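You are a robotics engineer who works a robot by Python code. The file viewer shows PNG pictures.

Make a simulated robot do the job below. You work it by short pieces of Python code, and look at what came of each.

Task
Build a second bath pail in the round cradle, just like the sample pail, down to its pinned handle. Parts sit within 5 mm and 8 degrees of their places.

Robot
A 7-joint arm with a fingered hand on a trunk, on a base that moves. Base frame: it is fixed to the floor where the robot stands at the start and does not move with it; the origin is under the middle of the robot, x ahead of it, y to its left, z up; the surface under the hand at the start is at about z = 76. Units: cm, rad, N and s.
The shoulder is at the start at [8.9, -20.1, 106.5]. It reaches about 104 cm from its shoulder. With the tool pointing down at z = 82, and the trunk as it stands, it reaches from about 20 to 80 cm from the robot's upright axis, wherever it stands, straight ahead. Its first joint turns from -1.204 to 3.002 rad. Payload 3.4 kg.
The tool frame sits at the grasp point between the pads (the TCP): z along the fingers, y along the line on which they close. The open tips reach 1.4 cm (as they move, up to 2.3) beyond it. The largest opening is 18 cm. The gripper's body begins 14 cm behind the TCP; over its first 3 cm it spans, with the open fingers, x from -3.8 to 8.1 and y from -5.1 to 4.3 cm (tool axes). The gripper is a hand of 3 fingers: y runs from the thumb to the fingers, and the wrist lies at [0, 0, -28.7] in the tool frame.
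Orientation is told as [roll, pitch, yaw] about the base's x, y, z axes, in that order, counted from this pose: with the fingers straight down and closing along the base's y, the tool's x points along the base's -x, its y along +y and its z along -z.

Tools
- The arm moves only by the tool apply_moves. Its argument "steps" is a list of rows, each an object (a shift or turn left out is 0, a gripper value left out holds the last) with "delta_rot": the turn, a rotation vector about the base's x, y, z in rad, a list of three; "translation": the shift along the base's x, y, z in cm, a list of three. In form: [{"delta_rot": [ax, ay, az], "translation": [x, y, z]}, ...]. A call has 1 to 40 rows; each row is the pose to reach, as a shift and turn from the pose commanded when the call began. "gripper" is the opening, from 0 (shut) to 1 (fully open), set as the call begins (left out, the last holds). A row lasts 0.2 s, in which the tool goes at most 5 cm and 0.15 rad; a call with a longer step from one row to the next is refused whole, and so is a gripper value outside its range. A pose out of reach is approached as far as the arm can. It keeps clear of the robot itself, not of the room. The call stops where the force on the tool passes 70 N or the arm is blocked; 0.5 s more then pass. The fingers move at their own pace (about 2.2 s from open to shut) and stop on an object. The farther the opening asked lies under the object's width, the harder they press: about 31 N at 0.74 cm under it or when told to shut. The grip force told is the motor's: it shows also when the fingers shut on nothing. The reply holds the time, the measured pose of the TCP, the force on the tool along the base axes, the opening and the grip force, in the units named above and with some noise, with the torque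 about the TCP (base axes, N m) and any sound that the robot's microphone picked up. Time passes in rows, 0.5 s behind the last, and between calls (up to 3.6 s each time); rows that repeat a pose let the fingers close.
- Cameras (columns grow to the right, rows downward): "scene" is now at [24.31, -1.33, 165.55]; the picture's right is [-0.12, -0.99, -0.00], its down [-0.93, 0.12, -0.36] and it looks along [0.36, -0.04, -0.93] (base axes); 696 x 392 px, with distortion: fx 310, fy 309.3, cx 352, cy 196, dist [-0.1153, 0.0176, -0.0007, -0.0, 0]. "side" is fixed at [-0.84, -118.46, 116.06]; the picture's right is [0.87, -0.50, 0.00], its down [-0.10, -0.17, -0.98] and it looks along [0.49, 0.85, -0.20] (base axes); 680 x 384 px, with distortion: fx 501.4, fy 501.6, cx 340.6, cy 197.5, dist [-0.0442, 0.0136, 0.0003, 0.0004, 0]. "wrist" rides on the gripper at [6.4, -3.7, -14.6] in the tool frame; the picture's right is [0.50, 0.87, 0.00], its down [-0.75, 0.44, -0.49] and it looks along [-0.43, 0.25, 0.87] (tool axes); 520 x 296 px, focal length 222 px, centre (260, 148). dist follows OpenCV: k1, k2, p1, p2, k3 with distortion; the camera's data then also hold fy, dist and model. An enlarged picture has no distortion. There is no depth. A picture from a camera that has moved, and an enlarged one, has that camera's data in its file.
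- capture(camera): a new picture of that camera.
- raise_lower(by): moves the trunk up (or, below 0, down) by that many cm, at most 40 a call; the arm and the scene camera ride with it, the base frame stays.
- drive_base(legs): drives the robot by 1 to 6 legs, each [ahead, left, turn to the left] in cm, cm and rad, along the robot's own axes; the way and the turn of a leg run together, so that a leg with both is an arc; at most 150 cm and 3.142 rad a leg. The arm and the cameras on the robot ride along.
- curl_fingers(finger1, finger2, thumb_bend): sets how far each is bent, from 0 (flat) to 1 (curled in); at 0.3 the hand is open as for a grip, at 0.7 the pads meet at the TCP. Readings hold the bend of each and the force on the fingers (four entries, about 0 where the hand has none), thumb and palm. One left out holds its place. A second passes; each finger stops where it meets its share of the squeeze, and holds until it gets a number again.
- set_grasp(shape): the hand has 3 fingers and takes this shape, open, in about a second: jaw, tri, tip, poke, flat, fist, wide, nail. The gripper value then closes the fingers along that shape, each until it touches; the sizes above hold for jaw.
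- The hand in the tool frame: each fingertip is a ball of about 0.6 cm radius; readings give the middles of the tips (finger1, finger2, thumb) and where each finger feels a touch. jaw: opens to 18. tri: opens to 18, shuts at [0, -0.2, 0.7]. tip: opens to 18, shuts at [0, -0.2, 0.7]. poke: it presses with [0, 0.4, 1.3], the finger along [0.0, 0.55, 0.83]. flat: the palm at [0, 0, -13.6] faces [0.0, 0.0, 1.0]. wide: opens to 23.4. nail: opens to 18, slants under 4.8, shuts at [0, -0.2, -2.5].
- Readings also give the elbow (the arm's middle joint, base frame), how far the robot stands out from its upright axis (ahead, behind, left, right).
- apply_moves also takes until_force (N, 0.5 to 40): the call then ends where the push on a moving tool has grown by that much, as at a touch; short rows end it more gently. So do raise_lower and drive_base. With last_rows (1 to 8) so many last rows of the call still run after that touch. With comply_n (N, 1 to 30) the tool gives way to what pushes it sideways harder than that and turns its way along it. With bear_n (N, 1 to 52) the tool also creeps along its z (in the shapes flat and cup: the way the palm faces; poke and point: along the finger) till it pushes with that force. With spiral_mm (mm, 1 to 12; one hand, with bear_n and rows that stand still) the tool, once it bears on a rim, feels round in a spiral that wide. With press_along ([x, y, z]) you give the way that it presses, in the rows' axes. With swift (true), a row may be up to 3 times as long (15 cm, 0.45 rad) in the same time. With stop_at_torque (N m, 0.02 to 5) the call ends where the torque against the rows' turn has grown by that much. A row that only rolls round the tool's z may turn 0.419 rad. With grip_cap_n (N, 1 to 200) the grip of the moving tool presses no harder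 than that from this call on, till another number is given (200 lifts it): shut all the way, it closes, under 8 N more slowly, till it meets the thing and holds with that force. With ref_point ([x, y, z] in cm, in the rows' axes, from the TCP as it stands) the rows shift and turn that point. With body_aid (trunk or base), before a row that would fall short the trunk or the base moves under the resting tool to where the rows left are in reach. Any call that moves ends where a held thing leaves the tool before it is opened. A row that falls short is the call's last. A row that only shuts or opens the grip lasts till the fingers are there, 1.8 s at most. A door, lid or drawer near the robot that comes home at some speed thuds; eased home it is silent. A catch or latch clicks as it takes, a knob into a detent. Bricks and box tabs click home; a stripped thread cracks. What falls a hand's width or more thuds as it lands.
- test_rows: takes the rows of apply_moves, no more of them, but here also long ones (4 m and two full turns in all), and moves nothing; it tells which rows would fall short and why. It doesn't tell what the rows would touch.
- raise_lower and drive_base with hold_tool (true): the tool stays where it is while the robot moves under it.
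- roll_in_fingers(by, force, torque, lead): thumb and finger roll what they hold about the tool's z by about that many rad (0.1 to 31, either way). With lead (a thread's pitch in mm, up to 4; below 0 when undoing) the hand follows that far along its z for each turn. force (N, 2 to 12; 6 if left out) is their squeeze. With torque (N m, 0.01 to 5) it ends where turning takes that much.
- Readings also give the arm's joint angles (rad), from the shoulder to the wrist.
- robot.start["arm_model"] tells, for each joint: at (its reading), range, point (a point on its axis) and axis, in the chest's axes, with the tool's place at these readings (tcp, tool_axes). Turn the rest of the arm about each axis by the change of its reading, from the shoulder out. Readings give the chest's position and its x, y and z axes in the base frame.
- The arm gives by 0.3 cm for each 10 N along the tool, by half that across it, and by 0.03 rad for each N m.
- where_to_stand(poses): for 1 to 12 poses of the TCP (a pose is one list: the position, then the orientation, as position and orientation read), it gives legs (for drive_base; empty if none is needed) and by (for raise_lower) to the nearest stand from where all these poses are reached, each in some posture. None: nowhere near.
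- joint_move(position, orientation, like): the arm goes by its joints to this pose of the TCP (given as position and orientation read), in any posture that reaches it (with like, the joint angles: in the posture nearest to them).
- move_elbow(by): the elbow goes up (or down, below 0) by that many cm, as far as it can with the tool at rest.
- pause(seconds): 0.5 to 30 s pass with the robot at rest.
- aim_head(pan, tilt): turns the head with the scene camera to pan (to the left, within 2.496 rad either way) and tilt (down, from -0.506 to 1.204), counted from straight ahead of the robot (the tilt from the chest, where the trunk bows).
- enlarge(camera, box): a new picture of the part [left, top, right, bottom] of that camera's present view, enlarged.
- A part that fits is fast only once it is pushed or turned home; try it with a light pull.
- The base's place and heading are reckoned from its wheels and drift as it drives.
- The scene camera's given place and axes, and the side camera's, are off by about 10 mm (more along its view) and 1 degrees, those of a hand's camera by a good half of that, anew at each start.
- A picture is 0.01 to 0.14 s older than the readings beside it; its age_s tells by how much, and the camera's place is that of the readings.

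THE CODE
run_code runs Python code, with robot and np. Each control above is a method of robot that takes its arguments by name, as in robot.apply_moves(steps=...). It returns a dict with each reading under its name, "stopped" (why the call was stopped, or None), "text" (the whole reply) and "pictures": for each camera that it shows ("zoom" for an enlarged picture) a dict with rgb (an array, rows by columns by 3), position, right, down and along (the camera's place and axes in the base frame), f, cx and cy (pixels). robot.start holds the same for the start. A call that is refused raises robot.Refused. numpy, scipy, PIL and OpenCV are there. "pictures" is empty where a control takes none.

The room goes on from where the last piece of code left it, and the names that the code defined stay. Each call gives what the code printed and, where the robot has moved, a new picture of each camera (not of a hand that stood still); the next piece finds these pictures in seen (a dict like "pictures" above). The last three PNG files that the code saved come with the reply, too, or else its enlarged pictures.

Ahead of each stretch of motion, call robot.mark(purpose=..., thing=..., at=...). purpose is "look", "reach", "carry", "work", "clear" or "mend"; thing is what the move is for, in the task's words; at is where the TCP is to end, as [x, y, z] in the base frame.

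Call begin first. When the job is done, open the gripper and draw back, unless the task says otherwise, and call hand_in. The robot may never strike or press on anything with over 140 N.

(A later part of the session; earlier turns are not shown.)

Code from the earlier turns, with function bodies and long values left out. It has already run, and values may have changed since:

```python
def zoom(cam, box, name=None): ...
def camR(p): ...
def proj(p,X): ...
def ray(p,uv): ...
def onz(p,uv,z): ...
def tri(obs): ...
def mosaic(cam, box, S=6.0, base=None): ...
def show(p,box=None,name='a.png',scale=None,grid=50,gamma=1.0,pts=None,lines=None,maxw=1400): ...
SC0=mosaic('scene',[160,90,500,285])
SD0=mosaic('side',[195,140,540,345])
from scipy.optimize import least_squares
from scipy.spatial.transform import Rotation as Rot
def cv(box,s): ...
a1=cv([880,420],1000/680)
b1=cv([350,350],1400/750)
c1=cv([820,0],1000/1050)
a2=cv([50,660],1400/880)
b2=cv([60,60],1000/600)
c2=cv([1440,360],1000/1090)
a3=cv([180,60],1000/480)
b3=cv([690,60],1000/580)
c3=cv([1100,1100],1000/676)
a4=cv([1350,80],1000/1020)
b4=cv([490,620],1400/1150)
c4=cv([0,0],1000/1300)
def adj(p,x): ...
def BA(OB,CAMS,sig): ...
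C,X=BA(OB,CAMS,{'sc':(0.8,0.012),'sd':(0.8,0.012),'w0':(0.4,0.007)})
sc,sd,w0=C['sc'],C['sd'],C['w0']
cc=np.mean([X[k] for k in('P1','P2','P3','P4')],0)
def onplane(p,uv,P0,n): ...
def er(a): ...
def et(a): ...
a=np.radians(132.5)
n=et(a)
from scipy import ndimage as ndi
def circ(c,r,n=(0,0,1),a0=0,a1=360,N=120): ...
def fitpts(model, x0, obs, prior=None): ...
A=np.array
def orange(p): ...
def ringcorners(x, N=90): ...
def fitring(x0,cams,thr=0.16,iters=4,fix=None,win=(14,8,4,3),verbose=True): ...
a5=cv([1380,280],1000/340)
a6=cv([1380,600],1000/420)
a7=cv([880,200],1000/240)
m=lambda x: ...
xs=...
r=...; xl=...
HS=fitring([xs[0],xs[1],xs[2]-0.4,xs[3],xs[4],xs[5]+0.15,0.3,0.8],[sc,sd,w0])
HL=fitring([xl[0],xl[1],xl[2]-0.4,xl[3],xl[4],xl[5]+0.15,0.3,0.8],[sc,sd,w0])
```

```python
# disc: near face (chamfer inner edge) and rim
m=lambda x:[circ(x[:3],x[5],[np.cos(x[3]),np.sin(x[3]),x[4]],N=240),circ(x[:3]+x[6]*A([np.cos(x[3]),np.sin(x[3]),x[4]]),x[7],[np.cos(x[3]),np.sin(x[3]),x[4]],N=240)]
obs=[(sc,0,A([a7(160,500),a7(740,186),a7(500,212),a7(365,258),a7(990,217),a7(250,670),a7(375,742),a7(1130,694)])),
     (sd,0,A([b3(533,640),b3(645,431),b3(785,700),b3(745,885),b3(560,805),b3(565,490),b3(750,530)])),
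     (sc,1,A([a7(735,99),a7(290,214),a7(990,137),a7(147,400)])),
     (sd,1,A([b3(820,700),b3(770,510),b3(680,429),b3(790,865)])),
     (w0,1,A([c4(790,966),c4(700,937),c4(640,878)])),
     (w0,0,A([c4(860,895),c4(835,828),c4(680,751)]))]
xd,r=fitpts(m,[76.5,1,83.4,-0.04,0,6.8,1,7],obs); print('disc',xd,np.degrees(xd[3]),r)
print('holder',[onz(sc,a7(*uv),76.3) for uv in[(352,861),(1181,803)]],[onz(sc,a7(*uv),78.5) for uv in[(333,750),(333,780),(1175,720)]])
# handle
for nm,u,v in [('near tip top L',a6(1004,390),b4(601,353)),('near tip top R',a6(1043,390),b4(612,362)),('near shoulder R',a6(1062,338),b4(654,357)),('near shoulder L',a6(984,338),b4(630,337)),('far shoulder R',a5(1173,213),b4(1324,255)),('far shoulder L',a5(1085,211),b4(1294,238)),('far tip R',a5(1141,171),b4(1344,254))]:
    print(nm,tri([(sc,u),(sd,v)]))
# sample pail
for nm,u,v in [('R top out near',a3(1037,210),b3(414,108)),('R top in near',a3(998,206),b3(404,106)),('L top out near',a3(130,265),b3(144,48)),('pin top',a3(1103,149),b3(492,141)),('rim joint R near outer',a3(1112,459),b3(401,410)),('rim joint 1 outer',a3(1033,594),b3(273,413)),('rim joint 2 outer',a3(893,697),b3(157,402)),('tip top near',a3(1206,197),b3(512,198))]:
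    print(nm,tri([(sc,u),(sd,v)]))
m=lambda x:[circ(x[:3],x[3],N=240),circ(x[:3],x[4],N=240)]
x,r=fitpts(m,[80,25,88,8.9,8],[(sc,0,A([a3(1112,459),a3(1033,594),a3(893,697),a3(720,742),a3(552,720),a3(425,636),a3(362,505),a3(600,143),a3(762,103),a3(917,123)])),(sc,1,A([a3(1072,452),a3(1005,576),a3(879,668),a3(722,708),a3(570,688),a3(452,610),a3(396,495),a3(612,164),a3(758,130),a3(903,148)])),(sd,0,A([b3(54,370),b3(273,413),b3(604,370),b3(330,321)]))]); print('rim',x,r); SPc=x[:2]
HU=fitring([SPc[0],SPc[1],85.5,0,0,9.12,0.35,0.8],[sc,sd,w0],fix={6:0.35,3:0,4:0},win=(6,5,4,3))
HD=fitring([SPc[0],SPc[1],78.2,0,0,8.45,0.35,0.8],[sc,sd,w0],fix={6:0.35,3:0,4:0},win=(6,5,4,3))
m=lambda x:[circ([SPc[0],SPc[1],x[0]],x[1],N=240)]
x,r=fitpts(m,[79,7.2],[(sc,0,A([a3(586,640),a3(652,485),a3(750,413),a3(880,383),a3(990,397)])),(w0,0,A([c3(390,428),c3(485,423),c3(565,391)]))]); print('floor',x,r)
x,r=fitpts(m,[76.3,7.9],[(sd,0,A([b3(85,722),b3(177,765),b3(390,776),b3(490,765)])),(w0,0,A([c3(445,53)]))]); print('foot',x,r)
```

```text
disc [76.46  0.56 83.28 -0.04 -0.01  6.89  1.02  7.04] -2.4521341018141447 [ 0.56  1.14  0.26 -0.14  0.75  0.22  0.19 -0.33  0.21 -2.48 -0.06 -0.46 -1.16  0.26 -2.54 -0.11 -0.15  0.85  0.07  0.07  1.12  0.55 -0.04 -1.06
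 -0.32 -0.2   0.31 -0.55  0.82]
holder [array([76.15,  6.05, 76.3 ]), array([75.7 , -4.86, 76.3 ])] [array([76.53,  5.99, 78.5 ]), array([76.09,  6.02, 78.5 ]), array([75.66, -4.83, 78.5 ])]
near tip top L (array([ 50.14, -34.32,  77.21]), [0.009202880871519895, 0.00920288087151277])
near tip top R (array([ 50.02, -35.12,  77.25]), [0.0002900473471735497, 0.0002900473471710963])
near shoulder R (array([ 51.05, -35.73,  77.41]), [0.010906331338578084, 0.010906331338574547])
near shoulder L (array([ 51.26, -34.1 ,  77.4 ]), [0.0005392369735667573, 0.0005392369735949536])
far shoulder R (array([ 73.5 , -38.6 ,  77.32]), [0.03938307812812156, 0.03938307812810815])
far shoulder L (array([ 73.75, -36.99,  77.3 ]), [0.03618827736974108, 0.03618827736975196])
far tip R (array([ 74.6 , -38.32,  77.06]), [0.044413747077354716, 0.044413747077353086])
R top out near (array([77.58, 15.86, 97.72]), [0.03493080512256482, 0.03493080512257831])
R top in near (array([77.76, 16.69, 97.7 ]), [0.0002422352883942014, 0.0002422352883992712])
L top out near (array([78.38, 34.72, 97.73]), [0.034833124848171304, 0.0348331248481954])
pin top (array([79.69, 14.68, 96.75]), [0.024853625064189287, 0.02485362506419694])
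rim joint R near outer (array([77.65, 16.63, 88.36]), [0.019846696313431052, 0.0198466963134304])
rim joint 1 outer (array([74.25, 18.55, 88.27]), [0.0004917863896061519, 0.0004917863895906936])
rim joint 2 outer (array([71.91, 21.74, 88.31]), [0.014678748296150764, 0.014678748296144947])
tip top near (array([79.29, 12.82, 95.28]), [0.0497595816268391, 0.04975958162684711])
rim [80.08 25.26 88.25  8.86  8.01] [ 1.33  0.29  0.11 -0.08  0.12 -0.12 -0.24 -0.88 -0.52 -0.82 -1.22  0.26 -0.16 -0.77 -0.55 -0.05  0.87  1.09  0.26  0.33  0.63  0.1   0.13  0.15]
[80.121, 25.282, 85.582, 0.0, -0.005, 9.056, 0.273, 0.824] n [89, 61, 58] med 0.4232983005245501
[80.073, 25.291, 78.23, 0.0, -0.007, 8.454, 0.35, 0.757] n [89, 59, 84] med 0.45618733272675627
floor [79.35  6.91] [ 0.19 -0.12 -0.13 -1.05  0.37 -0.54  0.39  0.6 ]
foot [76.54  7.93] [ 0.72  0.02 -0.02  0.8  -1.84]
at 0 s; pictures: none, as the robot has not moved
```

```python
SDH=mosaic('side',[225,0,360,130])
def toolR(o):
    return Rot.from_euler('xyz',o).as_matrix()@np.diag([-1.,1,-1])
S0=robot.start; R0=toolR(S0['orientation']); P0=A(S0['position'])
tips=P0+A(S0['fingertips'])@R0.T; print(tips)
xsd=np.r_[C['sd']['position']-SD0['position'], Rot.from_matrix(camR(C['sd']).T@np.linalg.inv(camR(SD0).T)).as_rotvec()]
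xsc=np.r_[C['sc']['position']-SC0['position'], Rot.from_matrix(camR(C['sc']).T@np.linalg.inv(camR(SC0).T)).as_rotvec()]
sdh=adj(SDH,xsd)
show(sdh,name='a.png',grid=50,pts=tips,gamma=0.8)
show(sc,[1050,0,1700,900],name='b.png',grid=50,pts=tips)
show(w0,name='c.png',grid=100,pts=tips)
```

```text
[[ 41.7   -3.04 111.7 ]
 [ 58.26  -3.   111.6 ]
 [ 49.92 -17.46 111.57]]
a.png box [0, 0, 824, 790] scale 1.266
b.png box [1050, 0, 1700, 900] scale 1.111
c.png box [0, 0, 2520, 1776] scale 0.556
at 0 s; pictures: a.png, b.png, c.png
```

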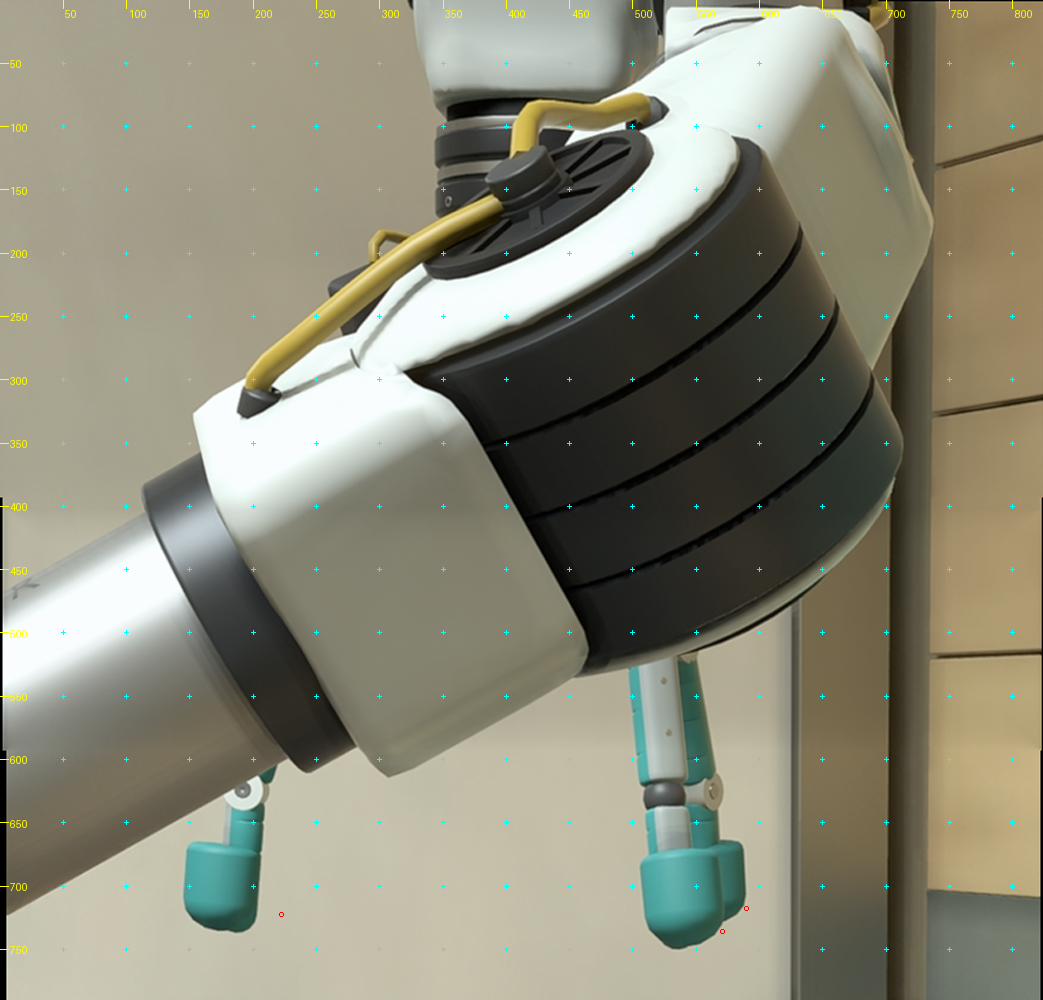

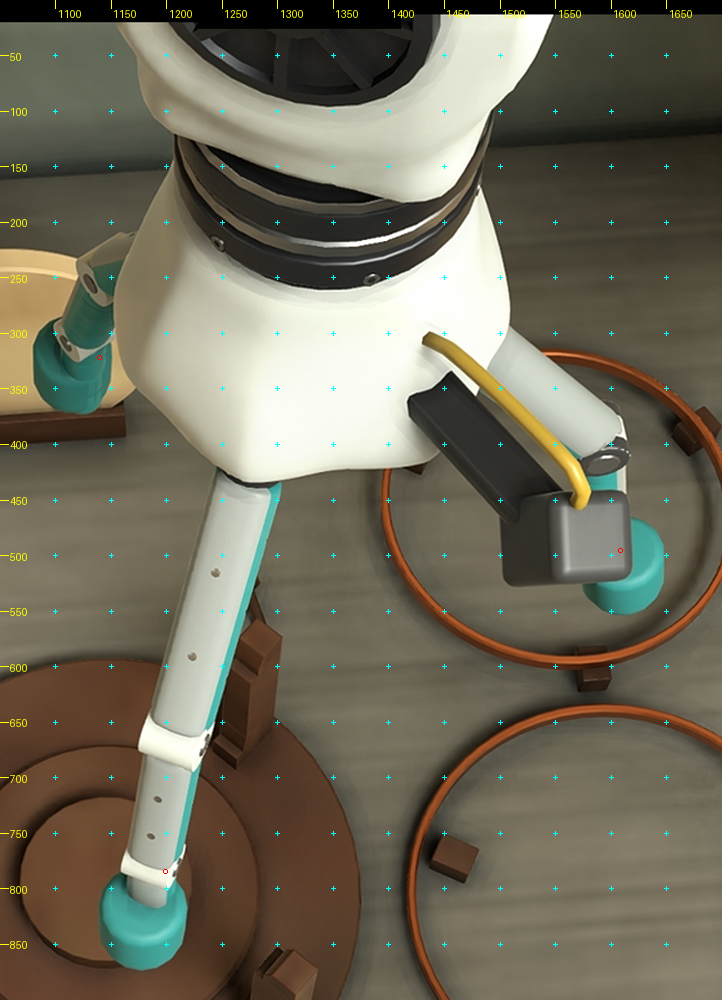

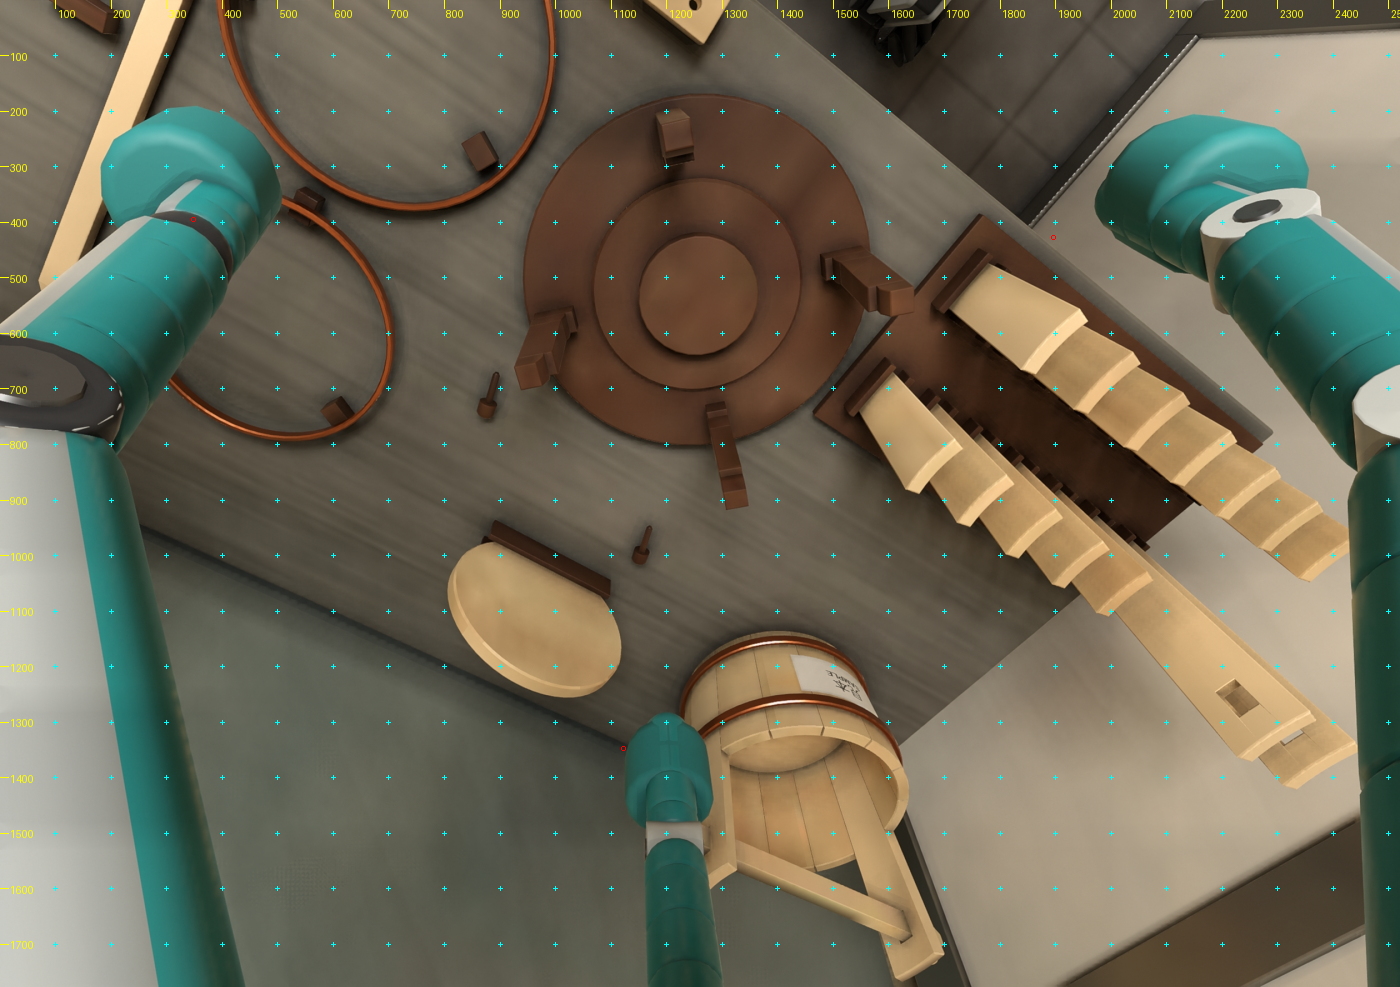

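```python
bh=cv([0,0],1000/790); ah=cv([1050,0],1000/900); ch=cv([0,0],1400/2520)
caps=[]
for u,v,w in [(ah(144,920),bh(223,886),ch(1202,197)),(ah(72,370),bh(708,881),ch(669,775)),(ah(623,566),bh(682,898),ch(191,175))]:
    q,e=tri([(sc,u),(sdh,v)]); q3,e3=tri([(sc,u),(sdh,v),(w0,w)]); caps.append(q); print(q,e,q3,e3,'tool',(q-P0)@R0)
caps=A(caps); print(caps.mean(0),P0,np.linalg.norm(caps-caps.mean(0),axis=1))
show(sdh,[120,580,640,780],name='a.png',grid=20,gamma=0.8)
show(w0,[1080,1250,1380,1776],name='b.png',grid=50,gamma=0.7)
show(w0,[1900,150,2520,900],name='c.png',grid=50,gamma=0.7)
```

```text
[ 40.1   -2.27 112.6 ] [0.011151592056366849, 0.011151592056383363] [ 40.08  -2.14 112.72] [0.13619782145274573, 0.13751619728686382, 0.2076184918985733] tool [ 9.88  5.6  -0.22]
[ 57.32  -2.1  112.54] [0.02683508716438632, 0.026835087164396344] [ 57.36  -2.05 112.61] [0.07562643358679033, 0.09521985924022376, 0.1443271810104954] tool [-7.33  5.79 -0.15]
[ 48.86 -17.1  112.59] [0.07844879796039213, 0.07844879796037191] [ 48.8  -17.19 112.6 ] [0.13167837668512605, 0.07944748022053393, 0.10675413880647282] tool [ 1.12 -9.22 -0.24]
[ 48.76  -7.16 112.58] [ 49.98  -7.88 112.37] [9.94 9.94 9.94]
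a.png box [120, 580, 640, 780] scale 2.692
b.png box [1080, 1250, 1380, 1776] scale 1.901
c.png box [1900, 150, 2520, 900] scale 1.333
at 0 s; pictures: a.png, b.png, c.png
```

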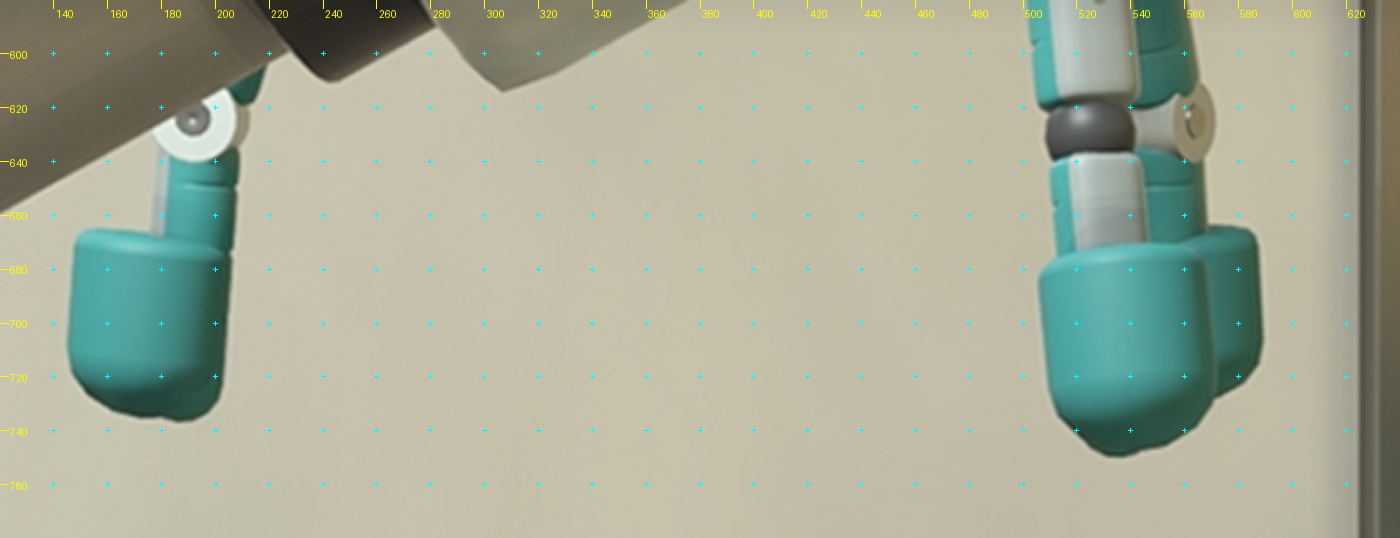

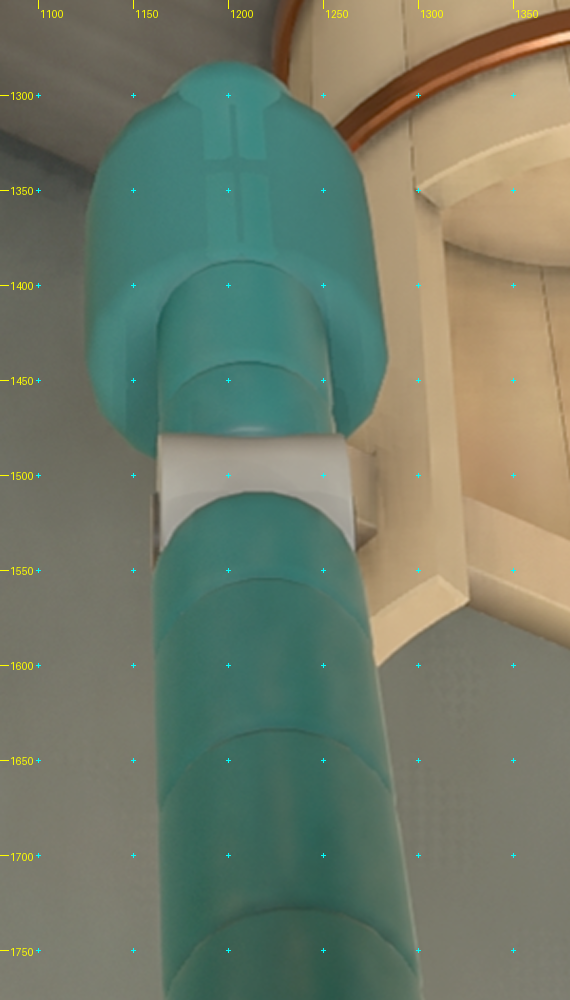

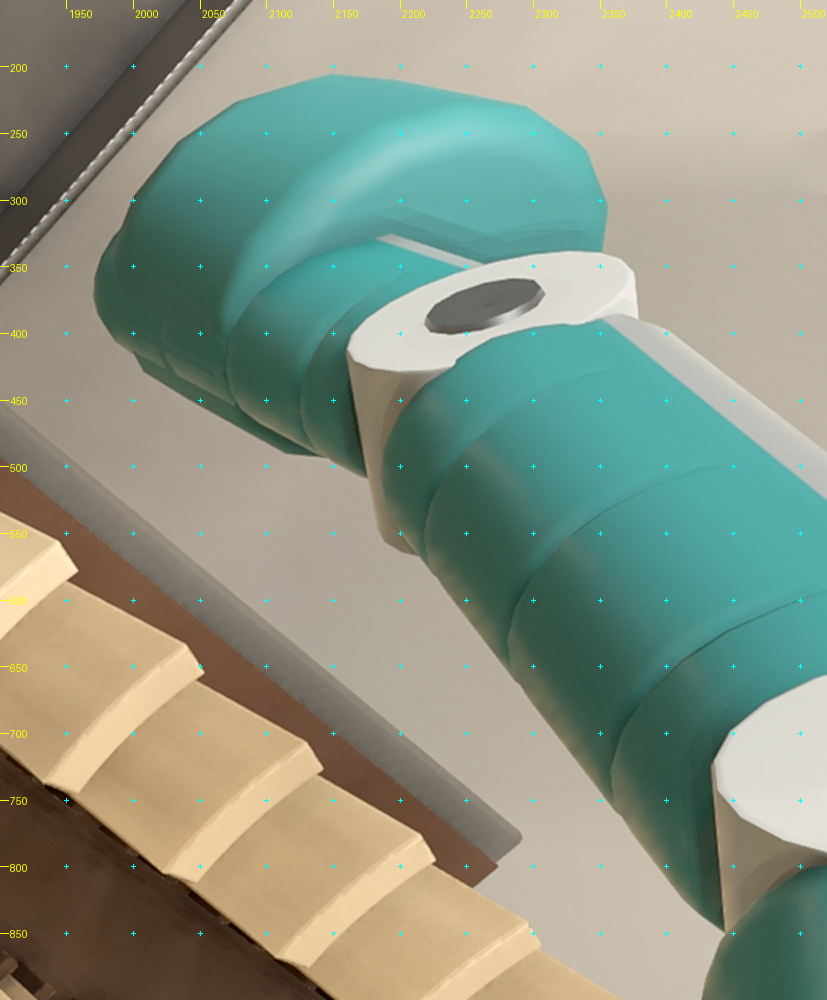

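```python
AM=robot.start['arm_model']; Q0=A(AM['at']); RNG=A(AM['range']); PT=A(AM['point']); AX=A(AM['axis']); AX/=np.linalg.norm(AX,axis=1)[:,None]
TC=A(AM['tcp']); TA=A(AM['tool_axes'])
def chest(st): return A(st['chest position']),A(st['chest axes']).T
def fk(q,ch,full=False):
    R=np.eye(3); t=np.zeros(3); pts=[]; axs=[]
    for i in range(7):
        pts.append(R@PT[i]+t); axs.append(R@AX[i])
        Ri=Rot.from_rotvec(AX[i]*(q[i]-Q0[i])).as_matrix()
        t=t+R@(PT[i]-Ri@PT[i]); R=R@Ri
    cp,cR=ch
    p=cp+cR@(R@TC+t); Rt=cR@R@TA.T
    if full: return p,Rt,cp+A(pts)@cR.T,A(axs)@cR.T
    return p,Rt
CH=chest(S0); p,Rt,pts,axs=fk(Q0,CH,True); print(p,Rt,R0,pts,sep='\n')
def ik(p,R,ch,q0,w=0.02,mid=0.0):
    def res(q):
        a,b=fk(q,ch); return np.r_[(a-p),30*Rot.from_matrix(b@R.T).as_rotvec(),w*(q-q0),mid*(q-RNG.mean(1))/(RNG[:,1]-RNG[:,0])]
    s=least_squares(res,np.clip(q0,RNG[:,0]+.03,RNG[:,1]-.03),bounds=(RNG[:,0]+.02,RNG[:,1]-.02)); return s.x,np.linalg.norm(s.fun[:6])
def Rdown(yaw): return toolR([0,0,yaw])
def Rtilt(yaw,axis,ang): return Rot.from_rotvec(A(axis,float)*ang).as_matrix()@Rdown(yaw)
def eul(R): return Rot.from_matrix(R@np.diag([-1.,1,-1])).as_euler('xyz')
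d2r=np.radians
KP={'disc':([78.2,-0.2,89],Rdown(d2r(87))),'discplace':([53,-8,82],Rtilt(np.pi,[1,0,0],d2r(80))),'hoopS':([69.7,-25.6,78],Rdown(d2r(120))),'cradle':([53.3,-2.1,80],Rdown(d2r(120))),
'N0':([44,13,88.5],Rdown(np.pi)),'N6':([45.5,38,88.5],Rdown(np.pi)),'T2':([54,37.5,98],Rdown(np.pi)),'T2up':([54,37.5,112],Rdown(np.pi)),'Tplace':([53.5,6,112],Rdown(0.0)),
'handle':([63,-37,77],Rdown(np.pi)),'thread0':([52,-35,96.5],Rtilt(d2r(90),[0,1,0],-d2r(90))),'thread1':([53,-14,96.5],Rtilt(d2r(90),[0,1,0],-d2r(90))),
'pinR':([52.7,-12.6,99],Rtilt(np.pi,[1,0,0],d2r(90))),'pinL':([53.9,8.4,99],Rtilt(0,[1,0,0],-d2r(90))),'pinLx':([53.9,8.4,99],Rtilt(d2r(90),[0,1,0],-d2r(90)))}
rng=np.random.default_rng(0)
for k,(p,R) in KP.items():
    q,e=ik(A(p),R,CH,Q0,mid=0.3)
    if e>0.2:
        for t in range(8):
            q2,e2=ik(A(p),R,CH,rng.uniform(RNG[:,0],RNG[:,1]),w=0.001,mid=0.3)
            if e2<e-0.1: q,e=q2,e2
    print(k,q,'err %.2f'%e,'elbow',fk(q,CH,True)[2][3], robot.where_to_stand(poses=[list(map(float,list(p)+list(eul(R))))]).get('text'))
```

```text
[ 49.35  -7.48 112.46]
[[-1.  0.  0.]
 [ 0.  1. -0.]
 [-0. -0. -1.]]
[[-1.  0.  0.]
 [ 0.  1.  0.]
 [ 0.  0. -1.]]
[[  8.75 -12.64 106.4 ]
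 [  8.75 -20.13 106.41]
 [ 17.21 -26.06 111.55]
 [ 38.11 -37.17 124.8 ]
 [ 45.09 -29.89 130.95]
 [ 49.25  -7.42 141.19]
 [ 49.27  -7.43 135.68]]
disc [ 1.96 -0.02 -1.55  0.34 -1.53  1.72  0.42] err 0.00 elbow [ 46.69 -16.05 112.33] legs: [[15.0, 0.0, 0.0]]
by: 0.0
discplace [ 0.63  0.96 -0.66  1.69 -0.72  1.1  -1.59] err 0.00 elbow [ 20.13 -50.63  85.64] legs: []
by: 0.0
hoopS [ 1.72  0.74 -1.42  1.19 -1.66  1.64 -0.08] err 0.00 elbow [ 39.14 -43.88 104.49] legs: []
by: -10.0
cradle [ 1.83  0.52 -1.54  1.72 -1.54  1.61  0.68] err 0.00 elbow [ 43.73 -36.45 107.35] legs: []
by: 0.0
N0 [ 2.79 -0.07 -2.08  1.98  2.53 -0.89  2.98] err 0.00 elbow [ 30.97 -14.56 137.49] legs: []
by: 0.0
N6 [ 2.1  -0.38 -1.64  1.01 -1.23  1.48 -0.19] err 3.83 elbow [ 41.86  -2.83 116.19] legs: [[7.5, 7.5, 0.0]]
by: 0.0
T2 [ 2.31 -0.38 -1.6   1.05  2.08 -1.51  2.98] err 4.82 elbow [ 39.    -2.83 123.03] legs: [[7.5, 15.0, 0.0]]
by: 0.0
T2up [ 2.45 -0.38 -1.42  0.92  2.08 -1.68  2.98] err 6.81 elbow [ 35.95  -2.86 127.69] legs: [[15.0, 15.0, 0.0]]
by: 10.0
Tplace [ 2.41  0.2  -1.59  1.17 -1.04  1.88  2.62] err 0.00 elbow [ 40.22 -24.8  128.29] legs: []
by: 10.0
handle [-0.64  2.39  0.31  1.44 -0.87  1.02 -1.42] err 0.00 elbow [ 32.65 -45.76 122.61] legs: []
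by: 0.0
thread0 [ 0.56  1.99 -1.21  2.49 -1.12 -1.08 -0.59] err 0.95 elbow [  5.66 -56.52 118.94] legs: []
by: 10.0
thread1 [ 0.21  0.46 -0.82  2.49 -1.05 -1.13 -2.12] err 4.31 elbow [ 10.21 -35.1   70.84] legs: []
by: 10.0
pinR [ 0.64  0.98 -0.37  1.77 -0.59  1.2  -1.36] err 0.00 elbow [ 20.33 -51.56  87.18] legs: []
by: 0.0
pinL [ 0.7  -0.38 -0.97  1.67  1.02  1.99  0.59] err 16.06 elbow [26.05 -3.35 76.23] legs: [[15.0, 22.5, 0.0]]
by: 0.0
pinLx [ 2.5  -0.26 -1.99  2.25 -2.33  1.99  2.53] err 0.00 elbow [ 37.54  -7.35 128.74] legs: []
by: 0.0
at 0 s; pictures: scene, wrist, side
```

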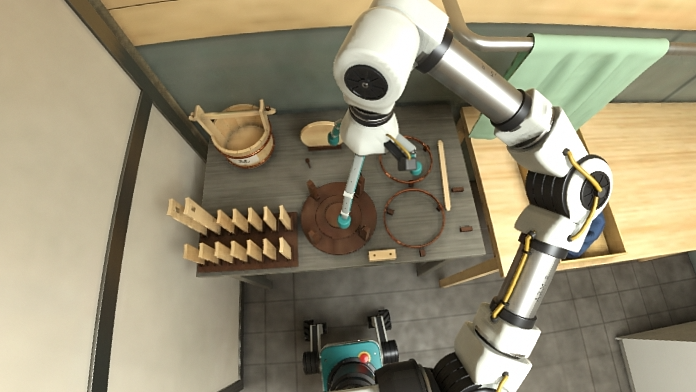

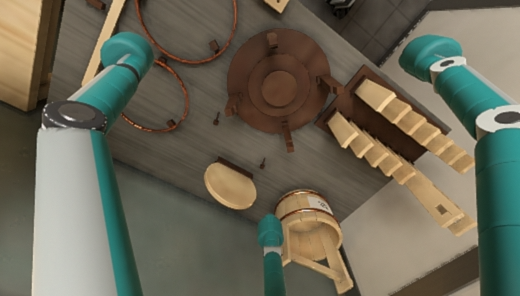

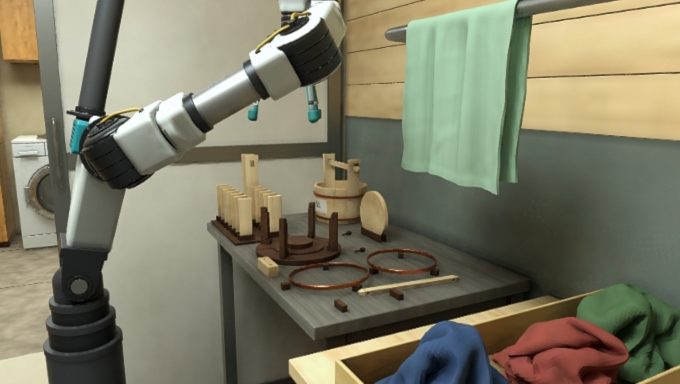

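```python
def line3(obs,zs):
    Ns=[];ds=[]
    for p,u,v in obs:
        o,d1=ray(p,u); _,d2=ray(p,v); n=np.cross(d1,d2); n/=np.linalg.norm(n); Ns.append(n); ds.append(n@o)
    Ns=A(Ns); ds=A(ds); out=[]
    for z in zs:
        xy=np.linalg.lstsq(Ns[:,:2],ds-Ns[:,2]*z,rcond=None)[0]; out.append(np.r_[xy,z])
    return A(out)
print('N0 near',line3([(sc,a2(1203,569),a2(1280,640)),(w0,c2(463,180),c2(316,105)),(sd,b2(342,494),b2(360,861))],[77.3,89.3]))
print('N0 far',line3([(sc,a2(1204,425),a2(1284,526)),(w0,c2(365,280),c2(245,181)),(sd,b2(478,487),b2(483,849))],[77.3,89.3]))
print('F0 near',line3([(sc,a2(1203,248),a2(1278,353)),(w0,c2(256,394),c2(156,286)),(sd,b2(643,468),b2(659,825))],[77.3,89.3]))
print('F0 far',line3([(sc,a2(1203,114),a2(1281,245)),(w0,c2(175,477),c2(100,352)),(sd,b2(774,462),b2(775,655))],[77.3,89.3]))
print('T1 near',line3([(sc,a2(237,205),a2(583,405)),(sd,b2(413,62),b2(436,480))],[77.3,98.6]))
print('T1 far',line3([(sc,a2(261,39),a2(553,264)),(sd,b2(543,59),b2(545,368))],[77.3,98.6]))
tops={'N':[((1203,569),(1204,425),(1170,566),(1171,433)),((1040,583),(1045,436),(1008,579),(1011,446)),((880,597),(885,449),(846,592),(851,458)),((717,610),(724,461),(683,605),(690,471)),((553,623),(563,473),(519,618),(529,483)),((388,636),(402,486),(353,631),(367,495)),((222,649),(239,499),(188,644),(205,509))],
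'F':[((1203,248),(1203,114),(1171,245),(1172,123)),((1048,260),(1050,125),(1016,257),(1019,134)),((892,272),(898,136),(860,268),(865,145)),((736,283),(743,148),(704,280),(711,157)),((579,295),(588,159),(546,291),(556,168))],
'T':[((237,205),(261,39),(204,200),(223,49)),((60,218),(86,51),(25,212),(47,61))]}
STV={}
for k,L in tops.items():
    for i,cs in enumerate(L):
        q=A([onz(sc,a2(*uv),98.65 if k=='T' else 89.27) for uv in cs]); STV[k+str(i)]=q
        print(k,i,'outer mid',(q[0]+q[1])/2,'w %.2f wi %.2f'%(np.linalg.norm(q[1]-q[0]),np.linalg.norm(q[3]-q[2])),'t %.2f'%((q[2]+q[3]-q[0]-q[1])[1]/2),'ang %.1f'%np.degrees(np.arctan2(*(q[1]-q[0]+q[3]-q[2])[[1,0]])))
scn=adj(S0['pictures']['scene'],xsc); sdn=adj(S0['pictures']['side'],xsd)
print('rail bend',tri([(scn,(470,40)),(sdn,(388,35))]),'towel top L',tri([(scn,(533,35)),(sdn,(408,22))]),'towel bottom L',tri([(scn,(470,136)),(sdn,(402,170))]))
print('table far R',onz(sc,a4(463,32),76.2),'far L',onz(w0,ch(903,742),76.2))
help(robot.apply_moves)
```

```text
N0 near [[40.95 13.61 77.3 ]
 [40.83 13.54 89.3 ]]
N0 far [[44.5  13.45 77.3 ]
 [44.72 13.4  89.3 ]]
F0 near [[49.75 13.25 77.3 ]
 [49.54 13.18 89.3 ]]
F0 far [[53.16 12.97 77.3 ]
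 [53.46 13.04 89.3 ]]
T1 near [[50.97 34.66 77.3 ]
 [50.34 34.1  98.6 ]]
T1 far [[54.11 34.03 77.3 ]
 [54.56 33.84 98.6 ]]
N 0 outer mid [42.76 13.45 89.27] w 3.81 wi 3.52 t 0.86 ang -2.8
N 1 outer mid [42.95 17.63 89.27] w 3.88 wi 3.51 t 0.85 ang -2.9
N 2 outer mid [43.1  21.77 89.27] w 3.90 wi 3.52 t 0.88 ang -2.1
N 3 outer mid [43.29 25.94 89.27] w 3.91 wi 3.51 t 0.87 ang -1.8
N 4 outer mid [43.48 30.11 89.27] w 3.92 wi 3.53 t 0.87 ang -1.9
N 5 outer mid [43.66 34.27 89.27] w 3.91 wi 3.54 t 0.89 ang -2.3
N 6 outer mid [43.84 38.46 89.27] w 3.89 wi 3.50 t 0.86 ang -2.4
F 0 outer mid [51.47 13.09 89.27] w 3.84 wi 3.50 t 0.85 ang -2.6
F 1 outer mid [51.65 17.25 89.27] w 3.86 wi 3.51 t 0.85 ang -2.3
F 2 outer mid [51.83 21.39 89.27] w 3.87 wi 3.50 t 0.87 ang -2.5
F 3 outer mid [52.01 25.56 89.27] w 3.84 wi 3.49 t 0.86 ang -2.1
F 4 outer mid [52.2  29.73 89.27] w 3.85 wi 3.48 t 0.87 ang -2.1
T 0 outer mid [52.43 33.95 98.65] w 4.23 wi 3.85 t 0.84 ang -3.0
T 1 outer mid [52.63 38.1  98.65] w 4.24 wi 3.84 t 0.87 ang -2.6
rail bend (array([ 62.69, -25.76, 130.14]), [0.15748058903862786, 0.1574805890385924]) towel top L (array([ 61.01, -35.31, 131.87]), [0.5519919656038543, 0.5519919656038725]) towel bottom L (array([ 60.49, -35.16, 102.2 ]), [0.353564213840383, 0.35356421384038966])
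table far R [ 89.72 -45.38  76.2 ] far L [78.69 40.21 76.2 ]
Help on function call in module __main__:

call(**given)
at 0 s; pictures: none, as the robot has not moved
```

```python
SCT=adj(mosaic('scene',[420,0,696,170],S=3),xsc); SDT=adj(mosaic('side',[360,0,680,210],S=3),xsd)
show(SCT,name='a.png',grid=50); show(SDT,name='b.png',grid=50)
```

```text
a.png box [0, 0, 1061, 641] scale 1.320
b.png box [0, 0, 984, 646] scale 1.423
at 0 s; pictures: a.png, b.png
```

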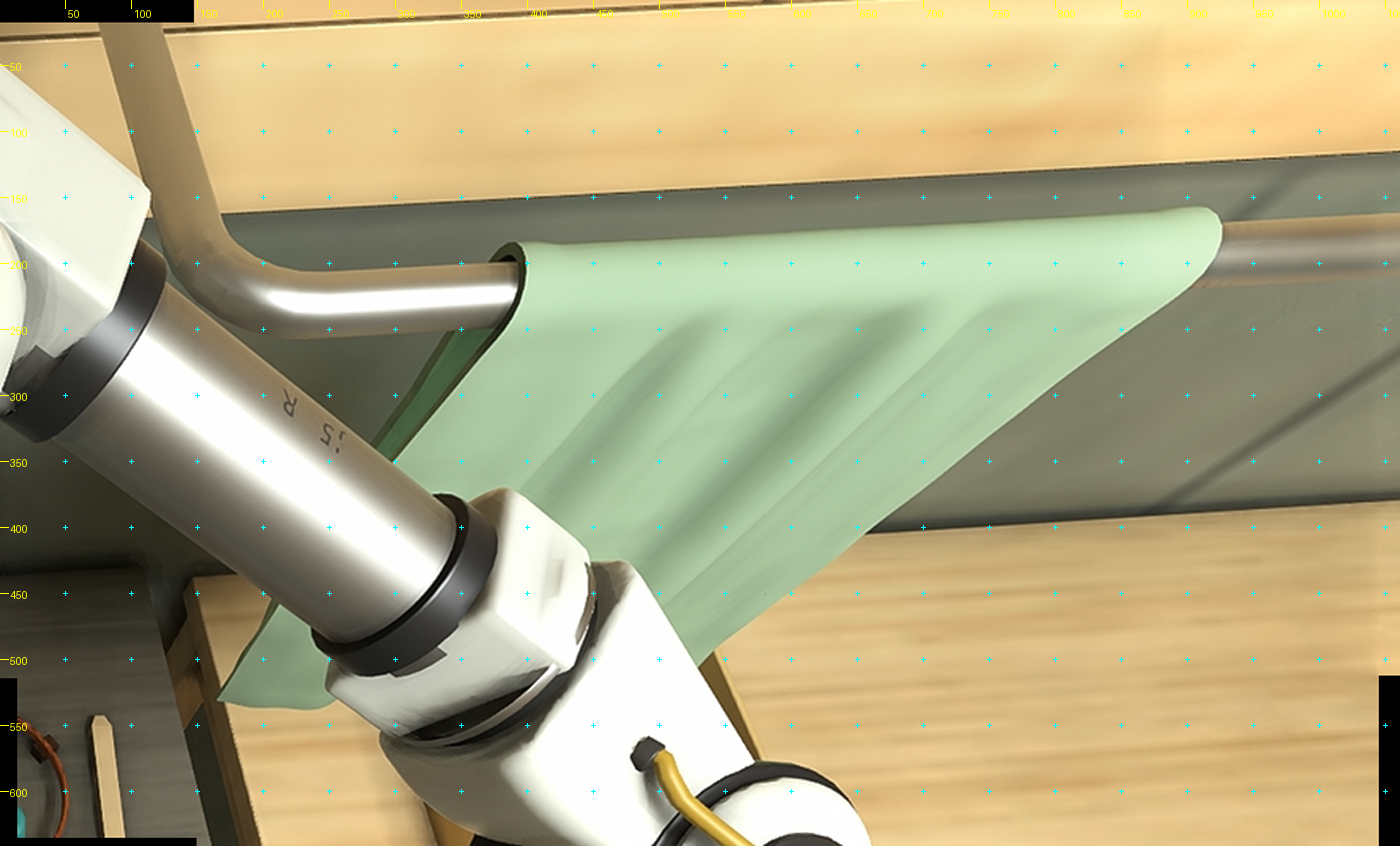

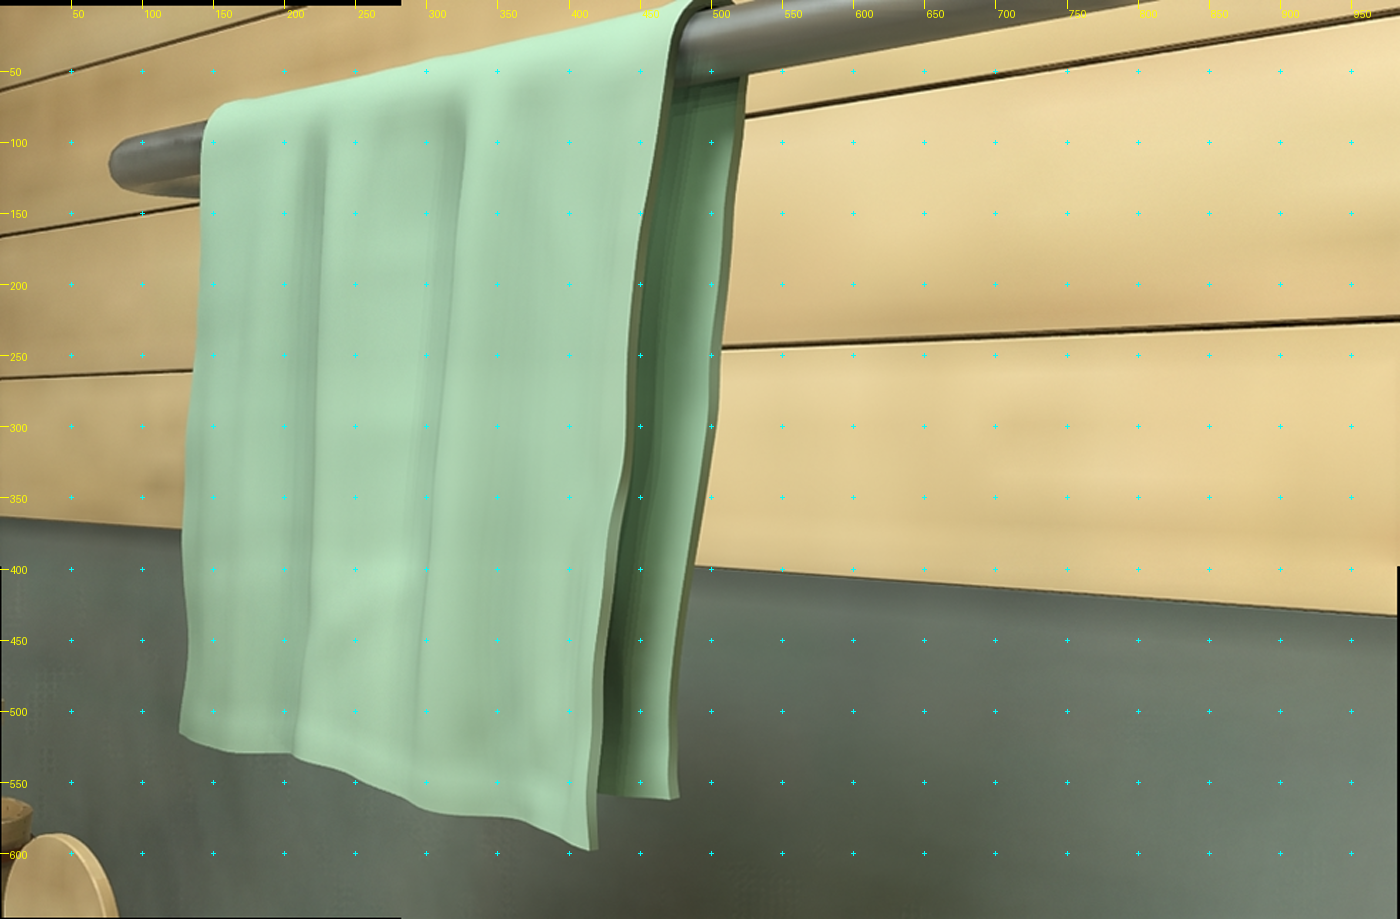

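```python
ST=S0; LOG=[]
def upd(r,pr=True):
    global ST
    if 'position' in r: ST=r; LOG.append({k:v for k,v in r.items() if k not in('pictures',)})
    if pr:
        print('t',r.get('clock'),'stop',r.get('stopped'),'\n pos',r['position'],'ori',r['orientation'],'F',r['wrist_force'],'M',r['moment'],'w',r['grip_width'],'gf',r['finger_force'],'\n tips',r['fingertips'],'ff',r['finger forces'],'\n q',r['joint angles'],'elbow',r['elbow'])
        ex={k:v for k,v in r.items() if k not in S0 }
        if ex: print(' extra',ex)
    return r
def pose(st=None):
    st=st or ST; return A(st['position'],float),toolR(st['orientation'])
def mark(purpose,thing,at): robot.mark(purpose=purpose,thing=thing,at=[round(float(v),2) for v in at])
mark('reach','bottom disc of the pail',[58,6.1,112.4])
r=upd(robot.drive_base(legs=[[8,14,0]]))
r=upd(robot.raise_lower(by=10,hold_tool=True)); print(r['text'])
```

```text
t 2.0 stop None 
 pos [57.91, 6.35, 112.24] ori [0.002, 0.0, 0.001] F [0.1, -0.6, 0.6] M [-0.01, 0.02, 0.03] w 18.0 gf 0.0 
 tips [[8.28, 4.83, 0.68], [-8.28, 4.89, 0.78], [0.05, -9.58, 0.78]] ff [0.0, 0.0, 0.0, 0.1, 0.0, 0.0] 
 q [2.347, 0.539, -1.422, 1.489, -1.103, 2.011, 2.662] elbow [46.12, -23.14, 124.61]
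t 4.1 stop None 
 pos [57.9, 6.2, 112.08] ori [0.002, 0.001, 0.001] F [1.0, 1.0, -0.2] M [-0.02, 0.0, -0.03] w 18.0 gf 0.0 
 tips [[8.28, 4.83, 0.68], [-8.28, 4.89, 0.78], [0.05, -9.58, 0.78]] ff [0.1, 0.0, 0.0, 0.0, 0.0, 0.0] 
 q [2.101, 0.583, -1.539, 1.571, -1.201, 1.834, 2.616] elbow [43.72, -24.62, 130.82]
clock: 4.1
position: [57.9, 6.2, 112.08]
orientation: [0.002, 0.001, 0.001]
wrist_force: [1.0, 1.0, -0.2]
moment: [-0.02, 0.0, -0.03]
grip_width: 18.0
finger_force: 0.0
shape: jaw
bend: [0.3, 0.3, 0.3]
finger forces: [0.1, 0.0, 0.0, 0.0, 0.0, 0.0]
fingertips: [[8.28, 4.83, 0.68], [-8.28, 4.89, 0.78], [0.05, -9.58, 0.78]]
joint angles: [2.101, 0.583, -1.539, 1.571, -1.201, 1.834, 2.616]
elbow: [43.72, -24.62, 130.82]
trunk travel left (down, up): [-27.5, 26.7]
robot x, y, heading: [7.85, 13.77, 0.004]
stands out: [61.1, 27.5, 26.3, 46.3]
chest position: [11.15, 13.64, 116.62]
chest axes: [[0.9948, 0.0022, -0.1019], [-0.0018, 1.0, 0.0036], [0.1019, -0.0034, 0.9948]]
head pan, tilt: [-0.124, 1.196]
at 4 s; pictures: scene, wrist, side
```

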